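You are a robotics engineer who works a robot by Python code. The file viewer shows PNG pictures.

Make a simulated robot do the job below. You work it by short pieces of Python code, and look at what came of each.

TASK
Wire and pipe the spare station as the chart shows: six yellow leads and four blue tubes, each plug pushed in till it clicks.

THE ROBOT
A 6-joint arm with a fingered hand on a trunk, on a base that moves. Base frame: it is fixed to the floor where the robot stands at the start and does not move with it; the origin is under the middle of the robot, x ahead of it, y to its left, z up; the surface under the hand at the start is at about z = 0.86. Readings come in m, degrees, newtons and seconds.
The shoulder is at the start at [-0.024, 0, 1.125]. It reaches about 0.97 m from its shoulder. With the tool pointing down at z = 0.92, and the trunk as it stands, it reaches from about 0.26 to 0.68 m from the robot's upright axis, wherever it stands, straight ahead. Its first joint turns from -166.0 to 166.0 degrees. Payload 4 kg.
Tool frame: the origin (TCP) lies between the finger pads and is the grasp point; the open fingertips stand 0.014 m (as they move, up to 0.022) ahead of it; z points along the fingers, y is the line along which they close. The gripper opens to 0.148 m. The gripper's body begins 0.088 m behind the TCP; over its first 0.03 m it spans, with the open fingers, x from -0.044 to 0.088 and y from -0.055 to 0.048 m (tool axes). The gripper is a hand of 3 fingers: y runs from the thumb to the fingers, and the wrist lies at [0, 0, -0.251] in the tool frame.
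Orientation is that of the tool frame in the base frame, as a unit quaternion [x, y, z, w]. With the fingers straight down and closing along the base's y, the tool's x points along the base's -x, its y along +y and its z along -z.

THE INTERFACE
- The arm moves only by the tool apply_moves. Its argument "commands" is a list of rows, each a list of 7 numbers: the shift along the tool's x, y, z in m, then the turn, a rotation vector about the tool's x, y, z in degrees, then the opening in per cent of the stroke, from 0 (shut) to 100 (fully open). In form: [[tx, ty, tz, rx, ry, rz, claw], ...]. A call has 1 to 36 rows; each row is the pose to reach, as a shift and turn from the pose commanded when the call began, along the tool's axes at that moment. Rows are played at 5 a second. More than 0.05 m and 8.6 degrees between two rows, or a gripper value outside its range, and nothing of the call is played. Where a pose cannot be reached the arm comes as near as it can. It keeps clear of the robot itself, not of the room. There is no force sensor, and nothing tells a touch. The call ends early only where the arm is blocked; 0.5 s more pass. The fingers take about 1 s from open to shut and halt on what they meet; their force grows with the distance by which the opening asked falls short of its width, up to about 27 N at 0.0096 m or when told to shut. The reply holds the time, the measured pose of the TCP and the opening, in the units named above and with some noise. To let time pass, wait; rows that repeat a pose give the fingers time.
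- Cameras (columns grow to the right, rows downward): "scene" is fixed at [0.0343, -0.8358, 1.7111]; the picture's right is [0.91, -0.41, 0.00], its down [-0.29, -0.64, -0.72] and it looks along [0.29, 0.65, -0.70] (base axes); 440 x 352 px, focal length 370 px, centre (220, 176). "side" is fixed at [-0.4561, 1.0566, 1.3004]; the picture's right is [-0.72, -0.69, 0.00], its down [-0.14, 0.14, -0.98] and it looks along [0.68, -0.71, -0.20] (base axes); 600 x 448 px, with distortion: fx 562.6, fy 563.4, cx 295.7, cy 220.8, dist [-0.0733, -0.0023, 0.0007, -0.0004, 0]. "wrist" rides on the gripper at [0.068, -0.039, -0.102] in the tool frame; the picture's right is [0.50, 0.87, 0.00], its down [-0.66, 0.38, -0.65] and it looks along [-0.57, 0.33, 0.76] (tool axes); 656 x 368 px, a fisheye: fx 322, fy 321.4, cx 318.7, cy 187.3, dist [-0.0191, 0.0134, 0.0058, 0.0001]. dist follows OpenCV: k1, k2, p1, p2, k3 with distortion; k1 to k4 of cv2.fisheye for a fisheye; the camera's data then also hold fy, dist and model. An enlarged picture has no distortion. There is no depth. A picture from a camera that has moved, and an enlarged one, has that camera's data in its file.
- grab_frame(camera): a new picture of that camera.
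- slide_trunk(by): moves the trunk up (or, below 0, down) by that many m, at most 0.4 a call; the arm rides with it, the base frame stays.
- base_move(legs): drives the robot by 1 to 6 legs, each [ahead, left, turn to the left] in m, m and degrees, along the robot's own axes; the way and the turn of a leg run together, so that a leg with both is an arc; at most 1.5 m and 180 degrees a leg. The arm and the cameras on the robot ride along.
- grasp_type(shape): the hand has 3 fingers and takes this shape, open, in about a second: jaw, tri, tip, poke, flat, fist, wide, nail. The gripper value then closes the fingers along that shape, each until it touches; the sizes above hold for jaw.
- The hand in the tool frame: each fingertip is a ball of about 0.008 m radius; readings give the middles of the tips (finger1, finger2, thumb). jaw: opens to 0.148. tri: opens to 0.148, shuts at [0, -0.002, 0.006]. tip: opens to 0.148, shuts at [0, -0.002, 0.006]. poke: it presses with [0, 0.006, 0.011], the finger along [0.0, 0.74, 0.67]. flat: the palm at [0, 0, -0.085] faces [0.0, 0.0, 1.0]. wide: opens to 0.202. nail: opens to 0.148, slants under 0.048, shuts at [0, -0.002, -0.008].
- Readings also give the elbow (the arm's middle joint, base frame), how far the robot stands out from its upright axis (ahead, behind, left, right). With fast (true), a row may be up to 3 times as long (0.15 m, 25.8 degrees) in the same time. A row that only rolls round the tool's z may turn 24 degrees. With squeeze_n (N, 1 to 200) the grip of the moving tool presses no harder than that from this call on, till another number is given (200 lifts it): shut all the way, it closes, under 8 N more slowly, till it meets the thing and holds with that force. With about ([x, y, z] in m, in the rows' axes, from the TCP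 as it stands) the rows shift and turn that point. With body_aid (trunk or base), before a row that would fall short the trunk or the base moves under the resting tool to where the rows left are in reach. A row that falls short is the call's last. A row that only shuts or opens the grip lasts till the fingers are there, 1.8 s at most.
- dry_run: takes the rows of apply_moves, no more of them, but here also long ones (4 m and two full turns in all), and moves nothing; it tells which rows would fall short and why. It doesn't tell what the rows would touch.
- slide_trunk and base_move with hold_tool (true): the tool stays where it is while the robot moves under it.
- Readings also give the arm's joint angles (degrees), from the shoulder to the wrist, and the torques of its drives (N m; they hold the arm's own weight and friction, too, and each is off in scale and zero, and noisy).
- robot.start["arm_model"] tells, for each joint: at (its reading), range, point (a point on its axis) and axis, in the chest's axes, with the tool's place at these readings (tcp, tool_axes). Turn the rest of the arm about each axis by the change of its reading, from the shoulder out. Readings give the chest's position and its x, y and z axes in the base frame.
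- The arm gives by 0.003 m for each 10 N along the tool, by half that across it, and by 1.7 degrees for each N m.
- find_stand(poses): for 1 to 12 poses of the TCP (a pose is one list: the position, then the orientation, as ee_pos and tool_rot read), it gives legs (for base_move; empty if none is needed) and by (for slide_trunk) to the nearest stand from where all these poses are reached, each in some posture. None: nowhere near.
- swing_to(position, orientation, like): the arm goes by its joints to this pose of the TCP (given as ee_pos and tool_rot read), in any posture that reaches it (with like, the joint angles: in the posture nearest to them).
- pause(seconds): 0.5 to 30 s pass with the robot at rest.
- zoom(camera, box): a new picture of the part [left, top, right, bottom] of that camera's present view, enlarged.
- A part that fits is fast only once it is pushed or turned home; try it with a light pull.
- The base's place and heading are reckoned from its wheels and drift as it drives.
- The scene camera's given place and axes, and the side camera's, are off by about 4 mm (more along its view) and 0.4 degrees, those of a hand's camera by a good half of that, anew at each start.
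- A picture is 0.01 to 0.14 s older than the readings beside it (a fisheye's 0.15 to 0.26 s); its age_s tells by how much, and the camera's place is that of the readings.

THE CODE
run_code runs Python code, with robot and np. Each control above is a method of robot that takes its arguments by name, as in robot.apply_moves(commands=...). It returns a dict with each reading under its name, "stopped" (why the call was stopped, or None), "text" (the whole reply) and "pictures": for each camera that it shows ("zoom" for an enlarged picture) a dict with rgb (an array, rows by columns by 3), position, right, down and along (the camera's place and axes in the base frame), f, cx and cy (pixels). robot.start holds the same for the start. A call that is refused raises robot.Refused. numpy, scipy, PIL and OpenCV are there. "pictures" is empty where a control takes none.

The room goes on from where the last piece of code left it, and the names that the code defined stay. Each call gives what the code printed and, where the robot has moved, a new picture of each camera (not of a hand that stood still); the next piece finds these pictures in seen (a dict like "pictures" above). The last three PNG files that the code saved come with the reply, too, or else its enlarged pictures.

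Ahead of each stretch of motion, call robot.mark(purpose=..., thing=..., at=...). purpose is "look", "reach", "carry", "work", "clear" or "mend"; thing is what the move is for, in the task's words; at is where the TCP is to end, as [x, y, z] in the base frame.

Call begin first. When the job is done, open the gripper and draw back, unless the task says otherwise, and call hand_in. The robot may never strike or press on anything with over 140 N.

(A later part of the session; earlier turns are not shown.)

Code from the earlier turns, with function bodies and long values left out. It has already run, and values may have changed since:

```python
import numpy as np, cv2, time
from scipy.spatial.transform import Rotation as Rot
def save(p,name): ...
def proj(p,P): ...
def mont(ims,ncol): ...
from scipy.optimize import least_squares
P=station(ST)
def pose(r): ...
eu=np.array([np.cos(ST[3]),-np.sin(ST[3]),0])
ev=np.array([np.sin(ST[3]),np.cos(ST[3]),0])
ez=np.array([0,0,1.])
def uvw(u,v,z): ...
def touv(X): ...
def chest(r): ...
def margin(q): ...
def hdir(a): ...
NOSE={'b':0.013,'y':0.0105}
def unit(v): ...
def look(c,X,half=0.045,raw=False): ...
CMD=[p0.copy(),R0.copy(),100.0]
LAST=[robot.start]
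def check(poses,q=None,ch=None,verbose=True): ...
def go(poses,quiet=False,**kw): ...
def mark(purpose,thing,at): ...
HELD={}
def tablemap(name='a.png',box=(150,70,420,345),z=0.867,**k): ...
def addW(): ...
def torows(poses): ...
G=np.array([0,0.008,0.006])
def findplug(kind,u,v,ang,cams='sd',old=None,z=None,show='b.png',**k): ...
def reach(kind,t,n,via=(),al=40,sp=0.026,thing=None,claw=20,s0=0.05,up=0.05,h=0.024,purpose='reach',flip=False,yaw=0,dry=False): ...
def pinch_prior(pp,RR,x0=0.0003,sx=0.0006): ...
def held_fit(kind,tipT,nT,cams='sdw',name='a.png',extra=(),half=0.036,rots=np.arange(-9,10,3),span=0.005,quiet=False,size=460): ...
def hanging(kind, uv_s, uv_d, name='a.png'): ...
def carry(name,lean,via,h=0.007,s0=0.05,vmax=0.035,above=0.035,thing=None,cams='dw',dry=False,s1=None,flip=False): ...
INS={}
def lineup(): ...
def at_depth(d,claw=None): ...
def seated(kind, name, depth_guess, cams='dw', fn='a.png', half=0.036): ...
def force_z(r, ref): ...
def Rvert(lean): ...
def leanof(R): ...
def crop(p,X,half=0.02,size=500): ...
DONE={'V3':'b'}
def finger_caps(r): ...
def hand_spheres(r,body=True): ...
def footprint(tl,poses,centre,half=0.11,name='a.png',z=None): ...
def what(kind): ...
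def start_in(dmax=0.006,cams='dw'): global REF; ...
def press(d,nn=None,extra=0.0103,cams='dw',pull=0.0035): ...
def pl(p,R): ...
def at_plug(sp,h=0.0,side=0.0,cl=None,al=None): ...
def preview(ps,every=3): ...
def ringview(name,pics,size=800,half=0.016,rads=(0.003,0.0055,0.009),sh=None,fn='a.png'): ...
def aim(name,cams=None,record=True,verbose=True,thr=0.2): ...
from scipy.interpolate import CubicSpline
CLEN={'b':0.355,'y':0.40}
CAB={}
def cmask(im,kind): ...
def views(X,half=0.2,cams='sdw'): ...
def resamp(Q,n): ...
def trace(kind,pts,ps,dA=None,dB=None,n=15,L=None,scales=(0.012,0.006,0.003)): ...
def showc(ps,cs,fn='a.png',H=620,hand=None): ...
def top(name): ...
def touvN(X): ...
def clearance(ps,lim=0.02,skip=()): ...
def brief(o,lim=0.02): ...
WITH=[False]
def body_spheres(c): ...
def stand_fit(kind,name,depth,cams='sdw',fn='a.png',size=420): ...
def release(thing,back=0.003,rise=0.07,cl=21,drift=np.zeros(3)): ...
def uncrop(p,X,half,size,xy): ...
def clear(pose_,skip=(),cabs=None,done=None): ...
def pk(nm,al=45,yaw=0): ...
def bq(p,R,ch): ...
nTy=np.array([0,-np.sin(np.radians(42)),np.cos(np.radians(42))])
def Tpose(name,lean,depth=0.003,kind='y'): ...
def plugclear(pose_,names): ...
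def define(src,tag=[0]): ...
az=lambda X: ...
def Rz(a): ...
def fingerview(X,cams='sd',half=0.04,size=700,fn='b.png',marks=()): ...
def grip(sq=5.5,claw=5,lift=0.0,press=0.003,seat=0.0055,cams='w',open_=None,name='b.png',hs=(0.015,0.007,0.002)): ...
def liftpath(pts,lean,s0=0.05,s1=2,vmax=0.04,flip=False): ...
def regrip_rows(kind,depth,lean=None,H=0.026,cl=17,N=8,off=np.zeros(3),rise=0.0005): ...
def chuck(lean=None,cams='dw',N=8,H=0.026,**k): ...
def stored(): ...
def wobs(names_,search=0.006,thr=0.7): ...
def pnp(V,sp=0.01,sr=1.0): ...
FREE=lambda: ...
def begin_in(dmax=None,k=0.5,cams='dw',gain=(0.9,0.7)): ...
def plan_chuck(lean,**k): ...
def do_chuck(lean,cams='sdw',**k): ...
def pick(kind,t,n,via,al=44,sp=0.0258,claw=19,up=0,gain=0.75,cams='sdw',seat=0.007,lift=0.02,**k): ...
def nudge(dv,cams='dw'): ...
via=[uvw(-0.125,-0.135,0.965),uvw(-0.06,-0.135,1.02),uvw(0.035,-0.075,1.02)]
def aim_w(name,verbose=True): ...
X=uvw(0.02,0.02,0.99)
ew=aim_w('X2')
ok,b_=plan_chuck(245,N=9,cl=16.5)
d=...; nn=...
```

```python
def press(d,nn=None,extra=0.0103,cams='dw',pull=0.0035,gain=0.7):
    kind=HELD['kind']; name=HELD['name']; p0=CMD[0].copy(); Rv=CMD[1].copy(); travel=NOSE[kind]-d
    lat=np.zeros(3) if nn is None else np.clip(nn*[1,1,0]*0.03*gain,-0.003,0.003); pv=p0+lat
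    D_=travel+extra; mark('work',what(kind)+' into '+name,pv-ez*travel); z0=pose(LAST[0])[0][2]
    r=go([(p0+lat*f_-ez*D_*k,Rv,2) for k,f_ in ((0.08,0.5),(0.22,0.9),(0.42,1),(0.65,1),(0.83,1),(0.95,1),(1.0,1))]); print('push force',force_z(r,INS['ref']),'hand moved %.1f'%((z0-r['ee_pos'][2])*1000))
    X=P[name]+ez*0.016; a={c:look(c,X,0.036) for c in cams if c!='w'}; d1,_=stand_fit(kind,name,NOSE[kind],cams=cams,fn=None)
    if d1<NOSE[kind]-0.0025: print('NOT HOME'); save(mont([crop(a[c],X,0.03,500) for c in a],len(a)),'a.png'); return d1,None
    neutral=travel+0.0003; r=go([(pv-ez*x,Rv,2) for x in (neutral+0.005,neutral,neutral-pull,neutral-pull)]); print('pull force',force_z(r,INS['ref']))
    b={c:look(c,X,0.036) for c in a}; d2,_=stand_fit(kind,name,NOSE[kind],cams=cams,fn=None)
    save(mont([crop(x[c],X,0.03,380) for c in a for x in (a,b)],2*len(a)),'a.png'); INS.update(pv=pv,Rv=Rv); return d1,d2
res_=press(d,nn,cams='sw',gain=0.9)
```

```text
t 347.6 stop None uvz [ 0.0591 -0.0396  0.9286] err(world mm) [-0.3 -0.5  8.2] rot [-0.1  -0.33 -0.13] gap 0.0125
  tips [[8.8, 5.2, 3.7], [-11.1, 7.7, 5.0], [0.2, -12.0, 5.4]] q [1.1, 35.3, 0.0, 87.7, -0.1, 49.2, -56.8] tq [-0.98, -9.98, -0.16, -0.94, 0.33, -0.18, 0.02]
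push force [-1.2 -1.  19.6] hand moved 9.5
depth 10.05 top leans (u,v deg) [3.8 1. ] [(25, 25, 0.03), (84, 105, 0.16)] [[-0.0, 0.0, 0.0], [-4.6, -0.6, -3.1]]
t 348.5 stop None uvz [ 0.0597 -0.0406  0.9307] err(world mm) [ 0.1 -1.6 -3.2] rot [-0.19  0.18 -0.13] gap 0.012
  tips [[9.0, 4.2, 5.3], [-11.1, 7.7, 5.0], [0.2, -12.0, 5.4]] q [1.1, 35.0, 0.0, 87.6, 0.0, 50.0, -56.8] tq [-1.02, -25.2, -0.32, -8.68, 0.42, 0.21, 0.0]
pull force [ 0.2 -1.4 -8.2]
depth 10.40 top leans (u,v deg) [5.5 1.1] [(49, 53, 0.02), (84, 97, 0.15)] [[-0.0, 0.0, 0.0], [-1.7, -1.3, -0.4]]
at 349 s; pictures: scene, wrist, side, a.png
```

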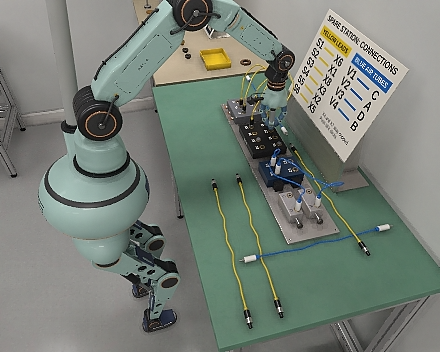

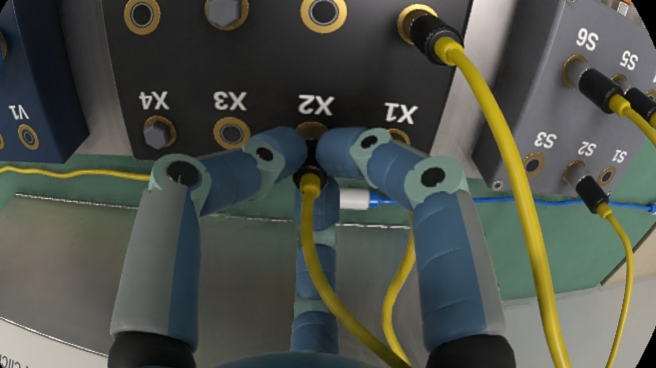

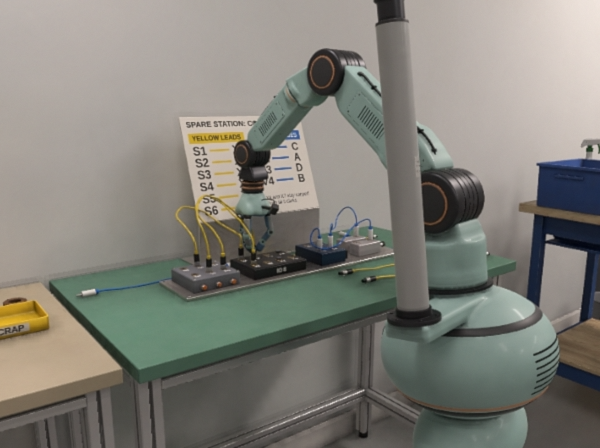

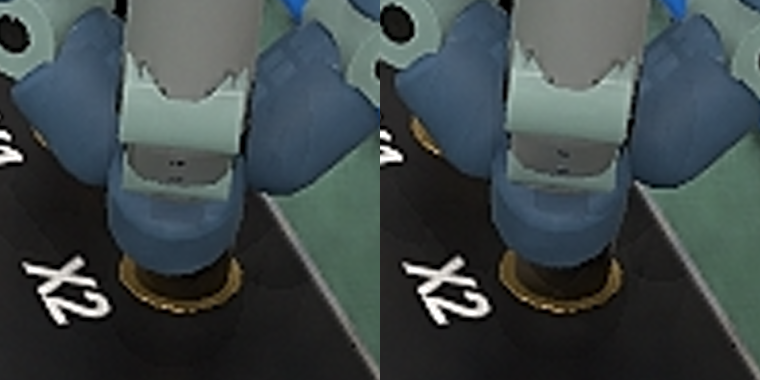

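```python
DONE['X2']='y'
r=release('yellow lead plug in X2',rise=0.10,cl=19,drift=hdir(245)*0.08)
X=uvw(0.04,0.05,1.0); pics={c:look(c,X,0.16) for c in 'sd'}; save(mont([crop(pics[c],X,0.16,900) for c in 'sd'],2),'b.png')
```

```text
rows 6 margin 54 maxstep 5 err 0.0000 q end [  9.  22.  93.   1.  58. -65.] min|q6| 50
at 350 s; pictures: scene, wrist, side, b.png
```

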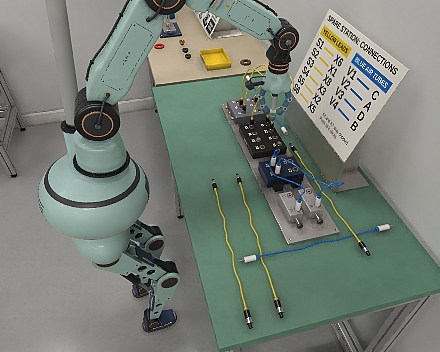

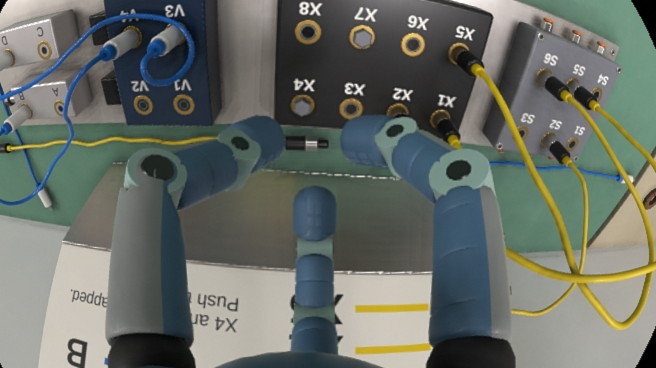

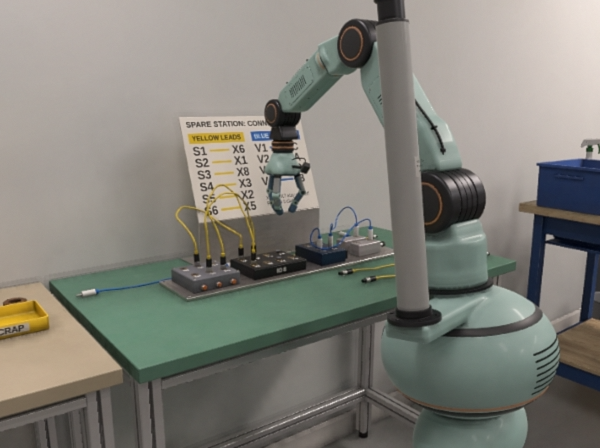

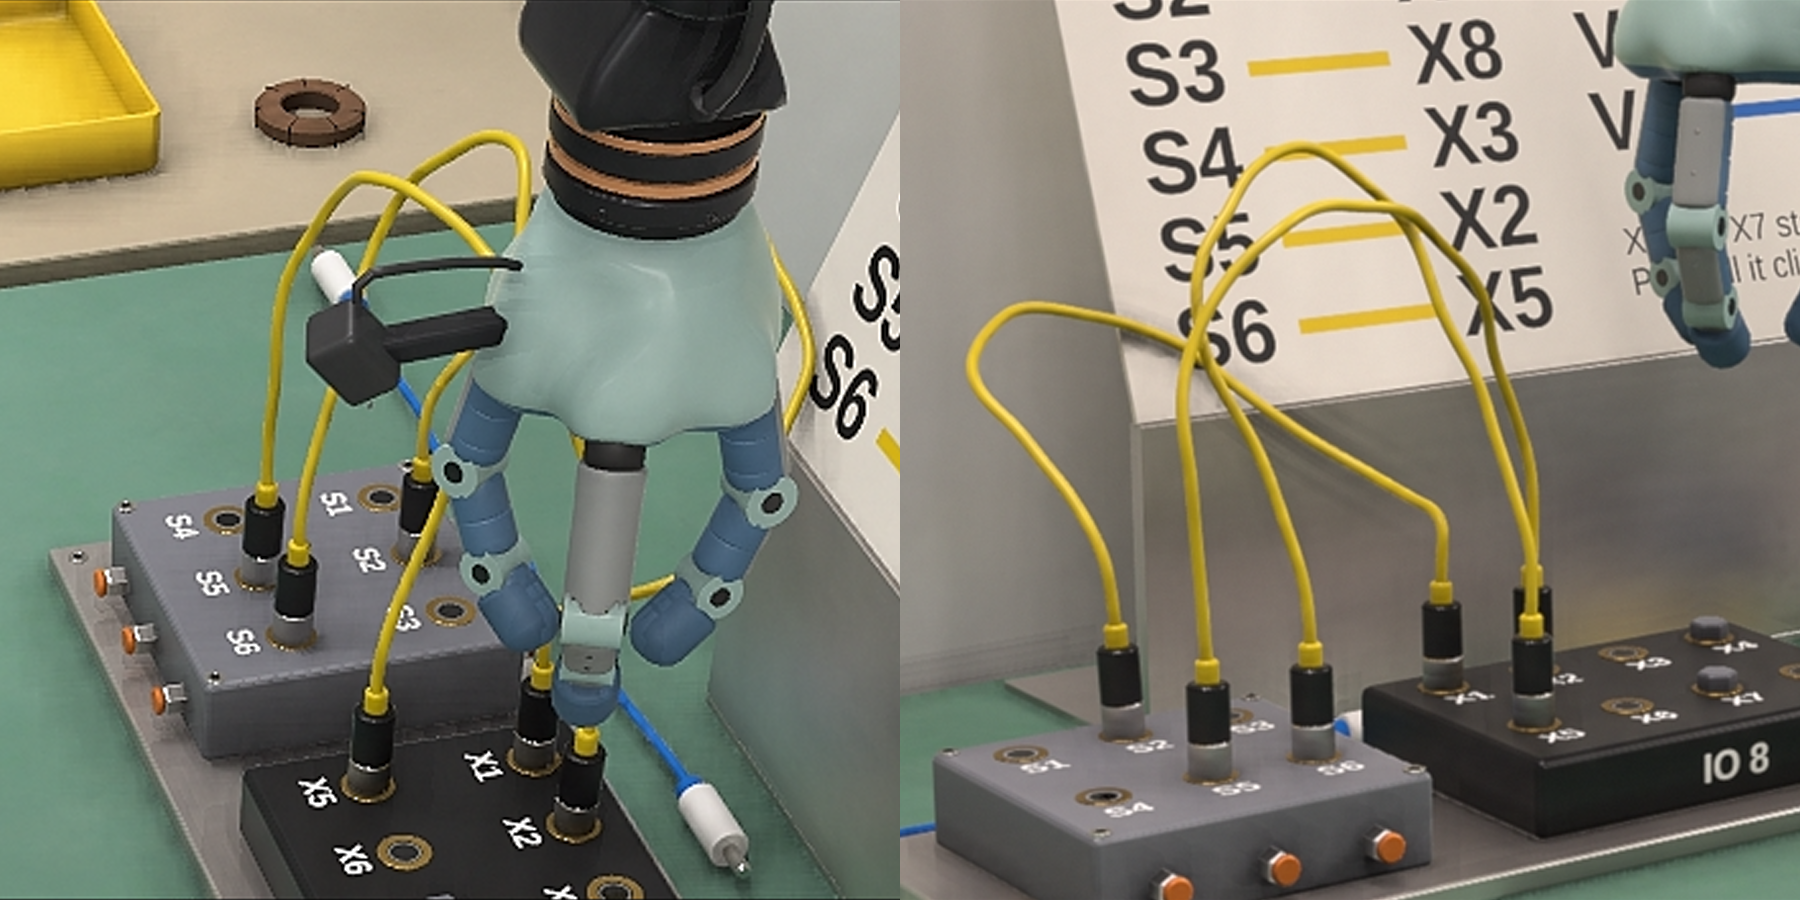

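```python
def trace2(kind,A,B,dA,dB,polys,pics_,X,half,size,init,n=13):
    L=CLEN[kind]; Q0=resamp(np.array([A]+list(init)+[B]),n); tt=np.linspace(0,1,n); ts=np.linspace(0,1,90); PL={c:[np.array([uncrop(pics_[c],X,half,size,xy) for xy in pl_]) for pl_ in polys[c]] for c in polys}
    def curve(x):
        Q=np.r_[Q0[:1],x.reshape(-1,3),Q0[-1:]]; return CubicSpline(tt,Q,bc_type=((1,dA*L),(1,-dB*L)))(ts)
    def f(x):
        C=curve(x); r=[]
        for c in PL:
            p=pics_[c]; uv=proj(p,C); k=np.linalg.norm(X-p['position'])/p['f']; a,b=uv[:-1],uv[1:]; ab=b-a
            for pl_ in PL[c]:
                s=np.clip(((pl_[:,None]-a)*ab).sum(-1)/((ab*ab).sum(-1)+1e-9),0,1); r.append(np.linalg.norm(pl_[:,None]-a-s[...,None]*ab,axis=2).min(1)*k/0.001)
        seg=np.linalg.norm(np.diff(C,axis=0),axis=1); r.append((seg/(L/89)-1)*2); r.append((np.diff(C,2,axis=0)/(L/89)).ravel()*2)
        return np.concatenate(r)
    o=least_squares(f,Q0[1:-1].ravel(),x_scale=0.005,max_nfev=60); return curve(o.x)
CAB['S5']=trace2('y',top('S5'),top('X2'),ez,ez,{'d':[[(298,560),(283,430),(292,345),(335,262),(400,215),(470,204),(530,225),(585,300),(602,380),(632,490)]],'s':[[(272,400),(283,290),(315,220),(360,175),(420,195),(490,255),(577,445)]]},pics,X,0.16,900,[uvw(0,0.13,1.0),uvw(0.01,0.11,1.06),uvw(0.03,0.05,1.085),uvw(0.055,-0.01,1.05),uvw(0.062,-0.038,0.98)])
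CAB['X5']=trace2('y',top('X5'),top('S6'),ez,ez,{'d':[[(395,560),(355,455),(305,355),(297,280),(335,200),(398,147),(450,170),(510,225),(545,320),(580,390),(620,510)]],'s':[[(315,460),(335,380),(370,260),(400,190),(450,152),(500,135),(523,165),(522,225),(440,500),(400,590)]]},pics,X,0.16,900,[uvw(0.005,0,0.99),uvw(0.03,0.0,1.06),uvw(0.055,0.04,1.105),uvw(0.04,0.08,1.06),uvw(0.008,0.09,0.99)])
vs=views(X,0.16); showc(vs,[CAB['S5'],CAB['X5'],CAB['X1']],'a.png')
for k_ in ('S5','X5','X1'): print(k_,touv(CAB[k_][::8]).round(3).tolist())
WITH[0]=False; chn=chest(LAST[0])
for le in list(range(60,165,10))+list(range(200,310,10)):
    p_,R_=Tpose('S3',le); q=bq(p_,R_,chn); print(le,None if q is None else '%d/e%d/w%d'%(margin(q),q[2],q[4]),brief(clear((p_,R_,14),skip=('S',)),0.012))
for le in (120,180,240,300,60): print('upright',le,brief(clear((P['S3']+ez*0.036,Rvert(le),17),skip=('S',)),0.012))
```

```text
S5 [[0.0, 0.13, 0.945], [0.002, 0.131, 0.98], [0.004, 0.134, 1.016], [0.012, 0.126, 1.05], [0.017, 0.105, 1.077], [0.025, 0.073, 1.089], [0.037, 0.04, 1.087], [0.047, 0.008, 1.073], [0.055, -0.015, 1.048], [0.061, -0.027, 1.015], [0.062, -0.037, 0.981], [0.062, -0.04, 0.945]]
X5 [[0.0, 0.0, 0.941], [0.006, 0.001, 0.977], [0.019, 0.003, 1.011], [0.033, 0.014, 1.043], [0.043, 0.022, 1.077], [0.056, 0.045, 1.101], [0.054, 0.076, 1.102], [0.042, 0.102, 1.079], [0.031, 0.112, 1.049], [0.019, 0.104, 1.016], [0.008, 0.094, 0.984], [0.0, 0.09, 0.949]]
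X1 [[0.062, -0.0, 0.941], [0.078, -0.003, 0.967], [0.113, -0.0, 0.971], [0.14, 0.017, 0.986], [0.163, 0.038, 1.01], [0.172, 0.069, 1.028], [0.172, 0.103, 1.036], [0.159, 0.132, 1.033], [0.133, 0.148, 1.02], [0.105, 0.142, 1.002], [0.078, 0.137, 0.983], [0.062, 0.13, 0.949]]
60 None cX1 -10 pS2 3
70 None cX1 -14 pS2 -3
80 13/e35/w101 pS2 -10 cX1 -1 cX5 11
90 23/e50/w91 pS2 -17 cX1 -1 cX5 3 cS5 11
100 32/e61/w82 pS2 -10 cX5 -3 cX1 -3 cS5 4
110 41/e71/w73 cS5 -8 cX5 -7 cX1 -4 pS2 -3
120 45/e80/w65 cS5 -15 cX5 -11 cX1 -6 pS2 3
130 46/e88/w57 cS5 -14 cX1 -7 cX5 -7 pS5 4 pS2 9
140 46/e96/w50 cS5 -20 cX1 -9 pS5 -8 cX5 -4
150 44/e102/w42 cS5 -17 pS5 -14 cX5 -6 cX1 -6 pS2 9
160 38/e108/w35 cS5 -10 cX1 -5 cX5 -5 pS5 -1 pS6 4 pS2 5
200 27/e119/w-15 cX5 -2 pS2 4 pS6 4 cX1 6 cS5 12
210 11/e119/w16 cX5 -7 pS2 7 cX1 10
220 29/e116/w20 cX5 -11 pS2 9
230 33/e113/w26 cX5 -16 pS2 12
240 38/e108/w33 cX5 -30 cS5 7
250 43/e103/w40 cX5 -34 cS5 -7
260 48/e96/w48 cX5 -21 cS5 -19 pX1 2 cX1 5
270 47/e88/w55 cS5 -23 cX5 -9 cX1 -7 pX1 -4
280 46/e80/w64 cS5 -13 cX1 -9 cX5 1 pX1 2
290 42/e71/w72 cX1 -4 cS5 1 cX5 10
300 33/e61/w81 cS5 -11 chart -7 cX1 -4 stand 8
upright 120 cX5 -21 cS5 5 pS2 5 cX1 9
upright 180 cX5 -21 cX1 -6 pS2 4 cS5 5
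upright 240 cX5 -21 pS2 4 cS5 5 cX1 9
upright 300 cX5 -21 cX1 -6 pS2 4 cS5 5 pS6 11
upright 60 cX5 -21 cX1 -7 cS5 5 pS2 5 pS6 11
at 350 s; pictures: a.png
```

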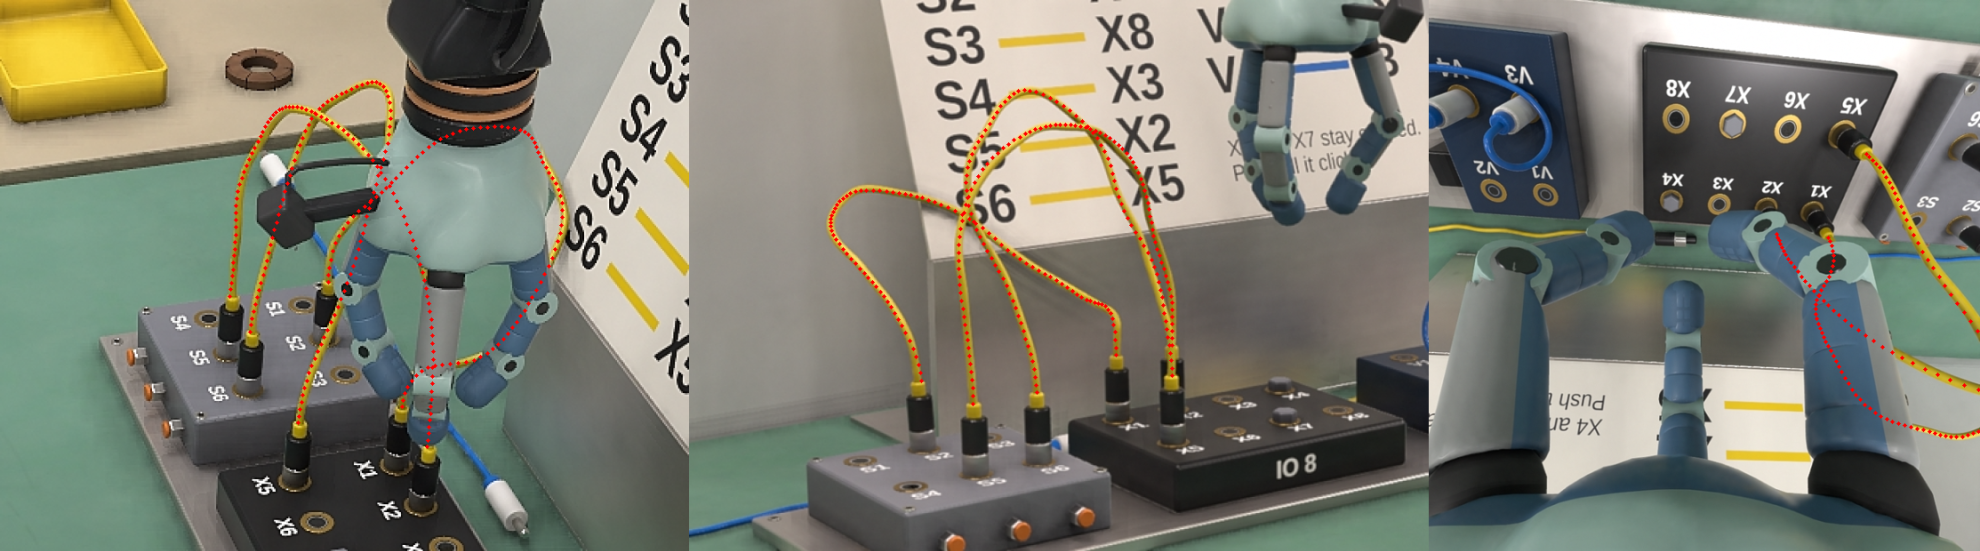

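```python
t,n,_=findplug('y',-0.196,-0.198,90,cams='sd',show='b.png')
via=[uvw(-0.11,-0.19,1.05)]
ps=reach('y',t,n,via=via,al=44,sp=0.0262,claw=19,up=0,dry=True); b_=clearance(ps,lim=0.03); print(check(ps,verbose=False)[1][::2].round(0))
sc9=tablemap('a.png',ur=(-0.33,0.3),vr=(-0.75,0.05),res=0.0006)
```

```text
tip uv [-0.1956 -0.2007  0.8674] ang 86.4 pitch 0.3 [(186, 188, 0.13), (186, 191, 0.11)] score 4.6
q [ 54.  35. 120.  43.  64.  12.]
rows 24 margin 27 maxstep 4 err 0.0000 q end [ 54.  35. 120.  43.  64.  12.] min|q6| 59
clear mm(row): table 22(23)
[[ 10.  20.  94.   2.  59. -64.]
 [ 15.  17.  98.   6.  63. -56.]
 [ 19.  16. 100.  10.  67. -47.]
 [ 23.  15. 102.  13.  70. -39.]
 [ 27.  15. 103.  17.  73. -30.]
 [ 31.  15. 105.  20.  75. -21.]
 [ 35.  15. 107.  23.  76. -12.]
 [ 40.  16. 110.  27.  77.  -5.]
 [ 45.  18. 113.  30.  76.   2.]
 [ 50.  22. 116.  33.  74.   8.]
 [ 54.  27. 119.  37.  71.  14.]
 [ 55.  34. 120.  42.  66.  13.]]
at 350 s; pictures: b.png, a.png
```

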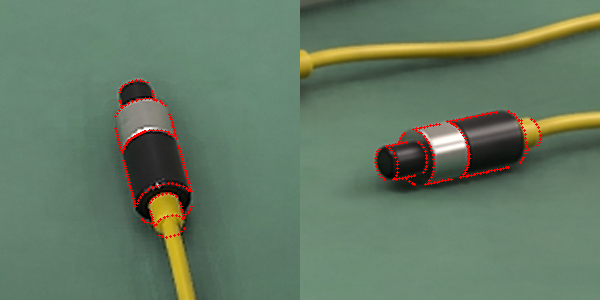

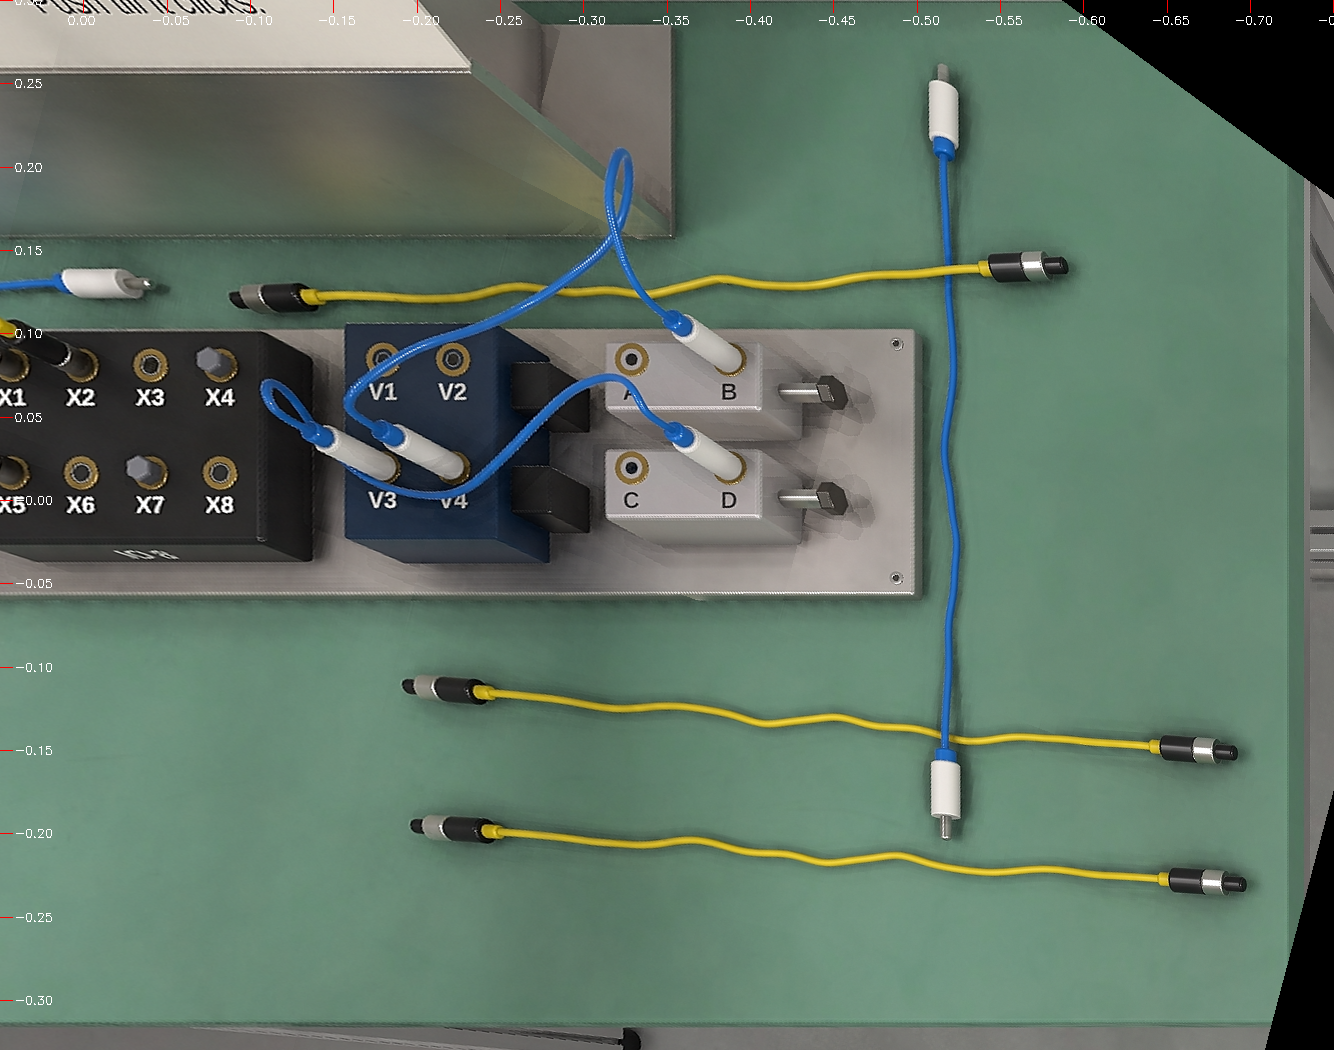

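```python
import inspect, time
names=[k for k,v in globals().items() if callable(v) and getattr(v,'__module__',None) in (None,'__main__','builtins') and hasattr(v,'__code__')]
tl=tablemap('a.png')
X_=uvw(0.03,-0.05,0.98)
ps_=views(X_,0.33,'sd')
showc(ps_,list(CAB.values()),'b.png',H=800)
print(touv(CMD[0]),CMD[2],leanof(CMD[1]))
```

```text
[ 0.02548011 -0.11152113  1.0338639 ] 19.0 -115.0
at 350 s; pictures: a.png, b.png
```

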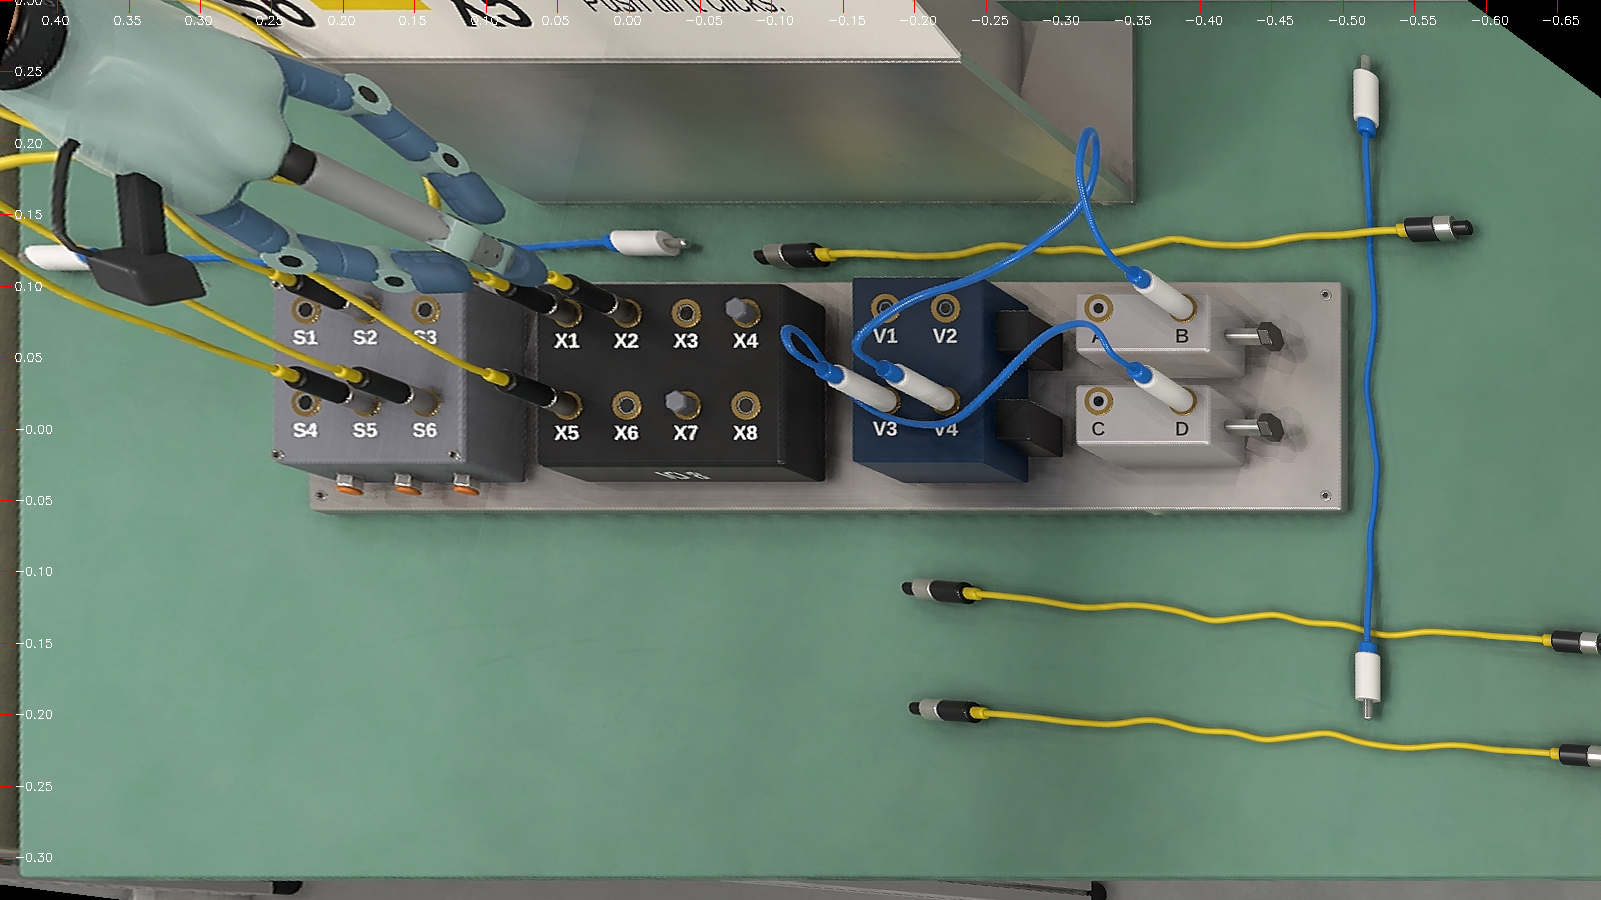

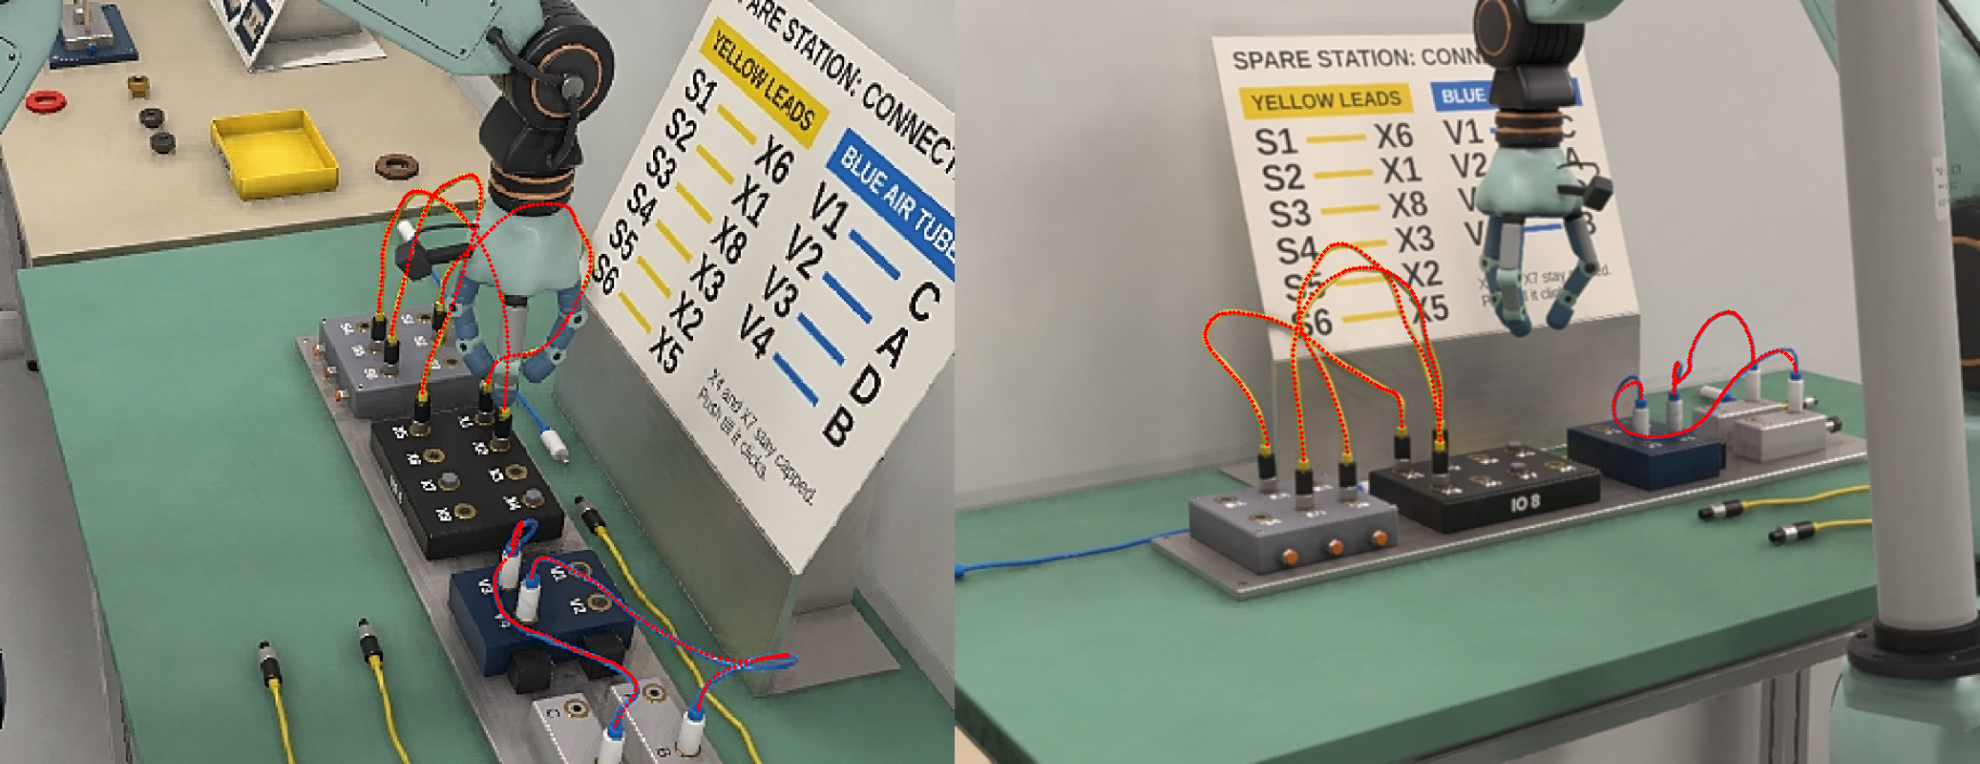

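```python
t,n,_=findplug('y',-0.1956,-0.2007,86.4,cams='sd')
via=[uvw(-0.11,-0.19,1.05)]
ps=reach('y',t,n,via=via,al=44,sp=0.0262,claw=19,up=0,dry=True); clearance(ps)
ch=chest(LAST[0])
for lean in (110,120,130,140,150,200,210,216,222,228,234,240,250):
    p_,R_=Tpose('S3',lean); q=bq(p_,R_,ch)
    print(lean,None if q is None else (q.round(0),round(margin(q))),end=' '); brief(clear((p_,R_,8)),0.012)
print(nTy,G,HELD['tip'],HELD['n'])
```

```text
tip uv [-0.1956 -0.2008  0.8675] ang 86.3 pitch 0.4 [(186, 188, 0.13), (185, 191, 0.11)] score 4.8
q [ 54.  35. 120.  43.  64.  12.]
rows 24 margin 27 maxstep 4 err 0.0000 q end [ 54.  35. 120.  43.  64.  12.] min|q6| 59
clear mm(row): 
110 (array([-27.,  49.,  71., -46.,  74., 129.]), 41) 120 (array([-28.,  45.,  80., -51.,  66., 127.]), 45) 130 (array([-28.,  41.,  89., -57.,  58., 126.]), 46) 140 (array([-28.,  38.,  96., -65.,  50., 125.]), 47) 150 (array([-27.,  35., 103., -74.,  43., 126.]), 44) 200 (array([-11.,  26., 120.,   5., -16.,  -5.]), 27) 210 (array([  -7.,   26.,  119.,  149.,   17., -161.]), 11) 216 (array([  -5.,   27.,  118.,  130.,   19., -149.]), 23) 222 (array([  -3.,   28.,  116.,  115.,   22., -140.]), 31) 228 (array([  -1.,   29.,  114.,  102.,   25., -134.]), 33) 234 (array([   1.,   30.,  112.,   92.,   29., -130.]), 35) 240 (array([   3.,   31.,  109.,   84.,   33., -127.]), 38) 250 (array([   4.,   34.,  103.,   72.,   40., -125.]), 44) [ 0.         -0.66913061  0.74314483] [0.    0.008 0.006] [ 0.00138862 -0.01784294  0.03081732] [ 0.03956597 -0.70374892  0.70934617]
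at 350 s; pictures: b.png
```

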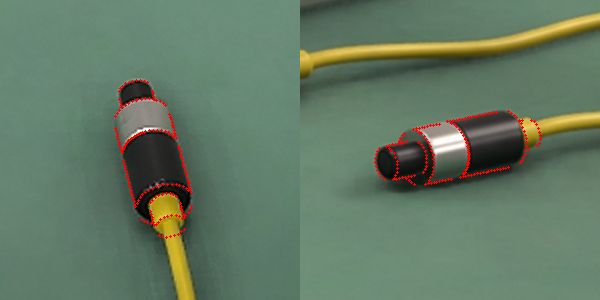

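```python
for lean in (110,130,140,150,210,216,222,228,234,240):
    p_,R_=Tpose('S3',lean); print(lean,brief(clear((p_,R_,8)),0.012))
out=pick('y',t,n,via,sp=0.0262)
print(out)
```

```text
110 cS5 -8 cX5 -6 cX1 -4 pS2 -3 S 8
130 cS5 -14 cX5 -8 cX1 -7 pS5 4 S 8 pS2 9
140 cS5 -20 pS5 -9 cX1 -8 cX5 -4 S 8 pS2 11
150 cS5 -17 pS5 -14 cX5 -6 cX1 -6 pS2 8 S 8
210 cX5 -7 S 8 pS2 9
216 cX5 -10 S 8 pS2 11
222 cX5 -12 S 8
228 cX5 -13 S 8
234 cX5 -22 S 8
240 cX5 -30 cS5 7 S 8
q [ 54.  35. 120.  43.  64.  12.]
rows 24 margin 27 maxstep 4 err 0.0000 q end [ 54.  35. 120.  43.  64.  12.] min|q6| 59
t 355.4 stop None uvz [-0.1974 -0.24    0.9043] err(world mm) [ 0.6 -0.4  0.2] rot [0.23 0.17 0.33] gap 0.0293
  tips [[18.4, 11.5, 5.3], [-19.0, 10.6, 6.2], [0.5, -23.3, 5.5]] q [54.1, 35.1, 0.0, 120.3, 42.6, 64.6, 12.5] tq [0.77, -16.9, -0.34, -2.68, 0.23, 0.73, 0.0]
hand camera: shift uvz [-1.9 -0.4 -1. ] ang 85.6 [(119, 139, 0.05)] score 4.0
rows 7 margin 26 maxstep 2 err 0.0000 q end [ 54.  40. 120.  45.  61.   9.] min|q6| 61
t 357.5 stop None uvz [-0.1986 -0.2373  0.8738] err(world mm) [ 0.3 -1.5  1.4] rot [ 0.01  0.09 -0.04] gap 0.0205
  tips [[12.9, 4.2, 4.1], [-14.5, 3.7, 3.9], [-0.1, -13.8, 3.6]] q [53.8, 39.2, 0.0, 120.4, 44.9, 61.3, 9.5] tq [1.18, -16.21, -0.28, -1.67, -0.06, -0.09, 0.03]
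table force [ 0.2 -1.   5.8]
t 358.8 stop None uvz [-0.2005 -0.2365  0.9006] err(world mm) [-1.4 -0.4  1.2] rot [-0.14  0.11 -0.03] gap 0.02
  tips [[13.1, 4.0, 4.7], [-14.2, 5.1, 3.5], [-0.1, -13.8, 3.6]] q [54.1, 35.4, 0.0, 121.4, 43.6, 63.3, 11.6] tq [0.9, -17.19, -0.21, -3.41, 0.11, 0.89, 0.08]
tip [  0.1 -20.   31.5] alpha 44.6 side 0.5 tilt 90.6 sp 27.8 off [-0.2 -1.4 -1.4] [(80, 101, 0.07), (164, 165, 0.09), (115, 127, 0.06)] score [3.2, 1.9, 4.2] shifts [[-4.5, 1.3, -0.7], [1.1, 0.1, -1.0], [-0.0, 0.0, 0.0]]
(array([ 0.00011794, -0.01997975,  0.03146065]), array([ 0.00926018, -0.70231995,  0.7118012 ]))
at 359 s; pictures: scene, wrist, side, a.png, b.png
```

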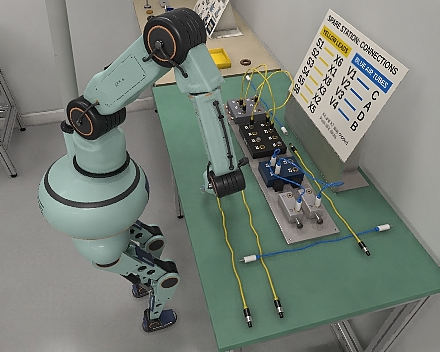

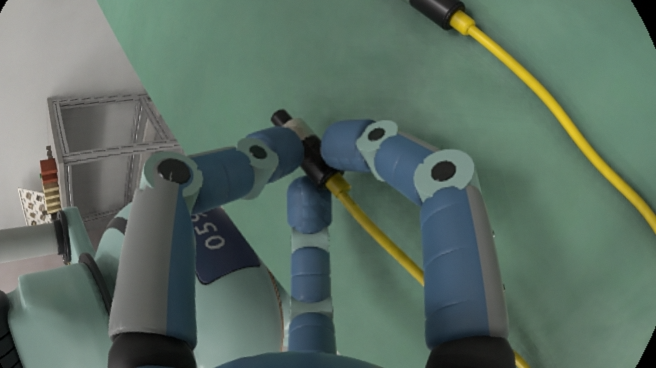

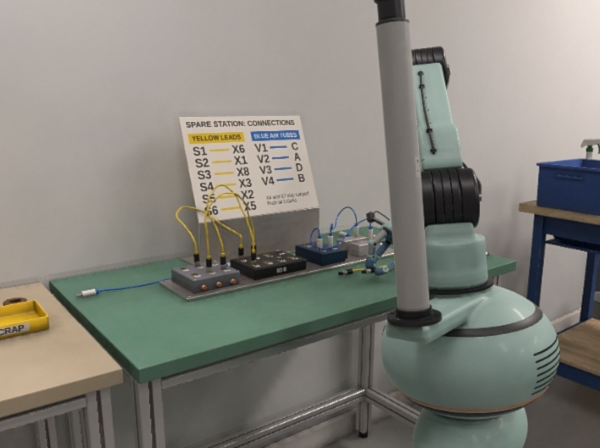

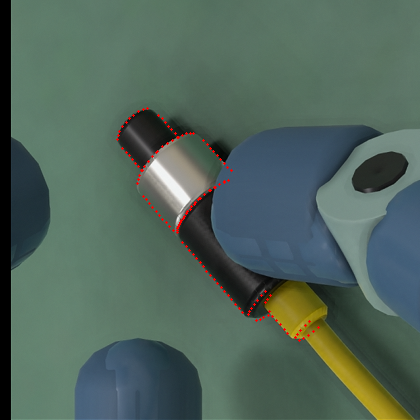

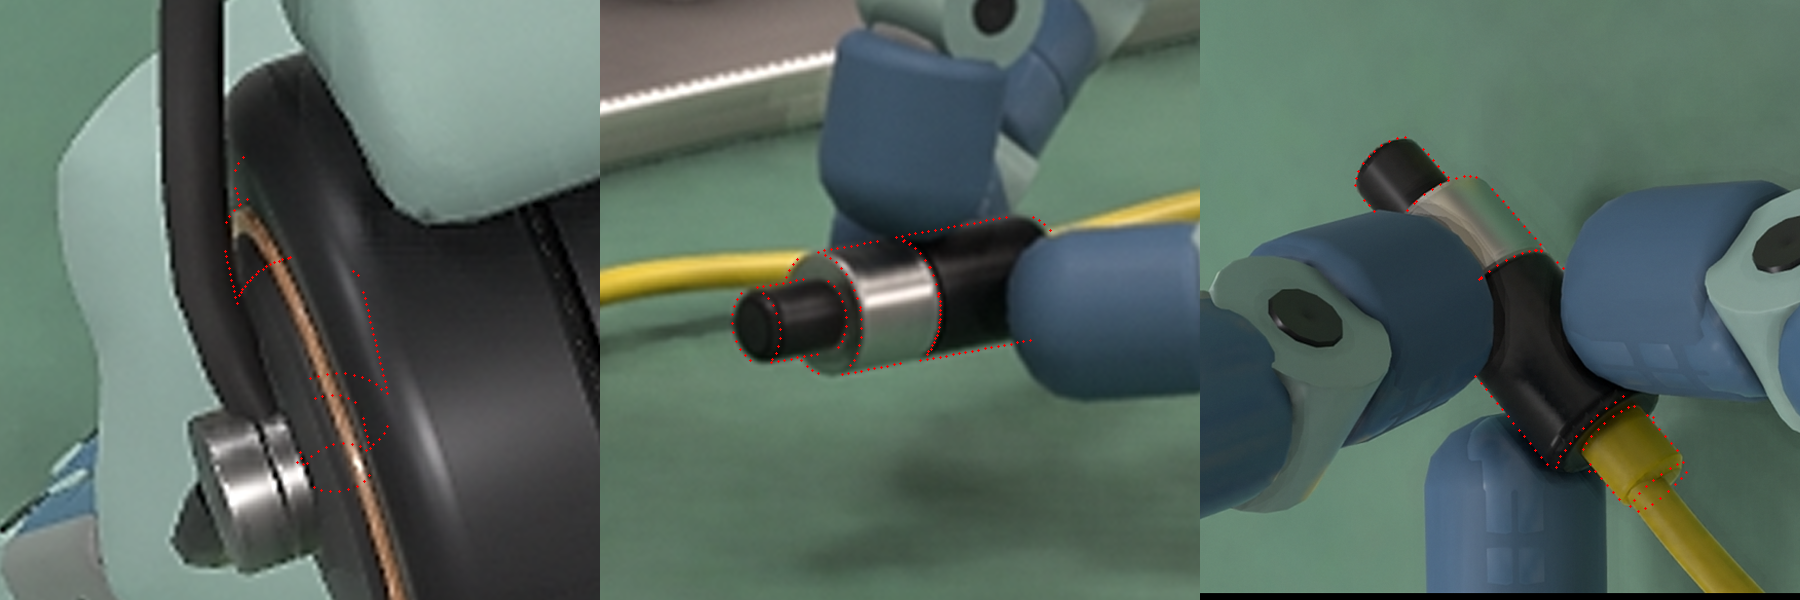

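```python
held_fit('y',HELD['tip'],HELD['n'],cams='dw',name='b.png')
via=[uvw(-0.222,-0.15,0.925),uvw(-0.228,0.02,0.97),uvw(-0.205,0.19,1.02),uvw(-0.13,0.12,1.01),uvw(-0.06,0.055,0.995),uvw(0.01,0.052,0.985)]
for s0,s1 in ((2,5),(1,5),(2,4)):
    ps=carry('S3',222,via,s0=s0,s1=s1,dry=True,above=0.02); clearance(ps)
ps=carry('S3',222,via,s0=2,s1=5,dry=True,above=0.02); preview(ps,2)
print(robot.dry_run(commands=torows(ps[:36]))['text'][:400])
```

```text
tip [  0.5 -20.1  30.3] alpha 44.4 side 0.0 tilt 90.4 sp 27.1 off [ 0.5 -2.2 -2.1] [(149, 151, 0.1), (111, 129, 0.09)] score [4.0, 4.3] shifts [[0.9, 0.6, -2.0], [0.0, -0.0, -0.0]]
q [  -2.   27.  117.  119.   24. -144.]
rows 34 margin -4 maxstep 15 err 0.0000 q end [  -2.   27.  117.  119.   24. -144.] min|q6| 15
clear mm(row): cX5 -16(33) S 6(33) cS5 15(32) pS2 15(33) cX1 18(33)
q [  -2.   27.  117.  119.   24. -144.]
rows 30 margin -16 maxstep 17 err 0.0000 q end [  -2.   27.  117.  119.   24. -144.] min|q6| 17
clear mm(row): cX5 -16(29) S 6(29) cS5 15(28) pS2 15(29) cX1 18(29)
q [  -2.   27.  117.  119.   24. -144.]
rows 37 margin -19 maxstep 16 err 0.0000 q end [  -2.   27.  117.  119.   24. -144.] min|q6| 16
clear mm(row): cX5 -16(36) S 6(36) cS5 15(35) pS2 15(36) cX1 18(36)
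q [  -2.   27.  117.  119.   24. -144.]
rows 34 margin -4 maxstep 15 err 0.0000 q end [  -2.   27.  117.  119.   24. -144.] min|q6| 15
0 tip [-0.201 -0.184  0.898] nose az 86 pitch 0 hand lean 266/46 low 0.887 cam [-0.135 -0.275  1.012]
2 tip [-0.215 -0.119  0.92 ] nose az 86 pitch 0 hand lean 266/46 low 0.908 cam [-0.149 -0.21   1.033]
4 tip [-0.223 -0.052  0.939] nose az 86 pitch 0 hand lean 266/46 low 0.927 cam [-0.157 -0.143  1.052]
6 tip [-0.225  0.016  0.956] nose az 86 pitch 0 hand lean 266/46 low 0.944 cam [-0.159 -0.075  1.069]
8 tip [-0.225  0.083  0.974] nose az 87 pitch -0 hand lean 265/46 low 0.961 cam [-0.162 -0.005  1.091]
10 tip [-0.231  0.139  0.987] nose az 95 pitch -4 hand lean 260/44 low 0.975 cam [-0.183  0.067  1.121]
12 tip [-0.234  0.182  0.995] nose az 102 pitch -10 hand lean 255/42 low 0.985 cam [-0.206  0.125  1.142]
14 tip [-0.233  0.213  0.999] nose az 108 pitch -17 hand lean 249/42 low 0.991 cam [-0.229  0.17   1.153]
16 tip [-0.228  0.228  0.997] nose az 113 pitch -26 hand lean 244/41 low 0.994 cam [-0.249  0.198  1.153]
18 tip [-0.217  0.225  0.991] nose az 117 pitch -35 hand lean 239/41 low 0.993 cam [-0.263  0.205  1.142]
20 tip [-0.197  0.202  0.982] nose az 121 pitch -46 hand lean 234/42 low 0.990 cam [-0.267  0.19   1.124]
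22 tip [-0.169  0.167  0.972] nose az 124 pitch -57 hand lean 230/43 low 0.983 cam [-0.261  0.159  1.102]
24 tip [-0.138  0.132  0.963] nose az 127 pitch -69 hand lean 226/44 low 0.975 cam [-0.249  0.122  1.077]
26 tip [-0.104  0.091  0.954] nose az 130 pitch -80 hand lean 224/44 low 0.966 cam [-0.228  0.077  1.052]
28 tip [-0.052  0.053  0.943] nose az -135 pitch -90 hand lean 222/44 low 0.956 cam [-0.185  0.031  1.028]
30 tip [0.017 0.054 0.934] nose az -135 pitch -90 hand lean 222/44 low 0.947 cam [-0.116  0.032  1.019]
32 tip [0.06  0.089 0.922] nose az -135 pitch -90 hand lean 222/44 low 0.934 cam [-0.073  0.067  1.007]
33 tip [0.062 0.09  0.912] nose az -135 pitch -90 hand lean 222/44 low 0.924 cam [-0.071  0.068  0.996]
would fall short: row 7, 8, 9, 10, 11, 12, 13, 14, 15, 16, 17, 18, 19, 20, 21, 22, 23, 24 (row 7: joint 3 at its end (1 is at the shoulder); short by 0.013 m and 0.0 degrees; another posture of the arm reaches the last pose; with body_aid the robot looks for a place from which the rows are in reach)
fingertips at the last pose, as now bent (base frame): [[0.66, 0.207, 0.947], [0.675, 0.184, 0.947]
at 359 s; pictures: scene, wrist, side, b.png
```

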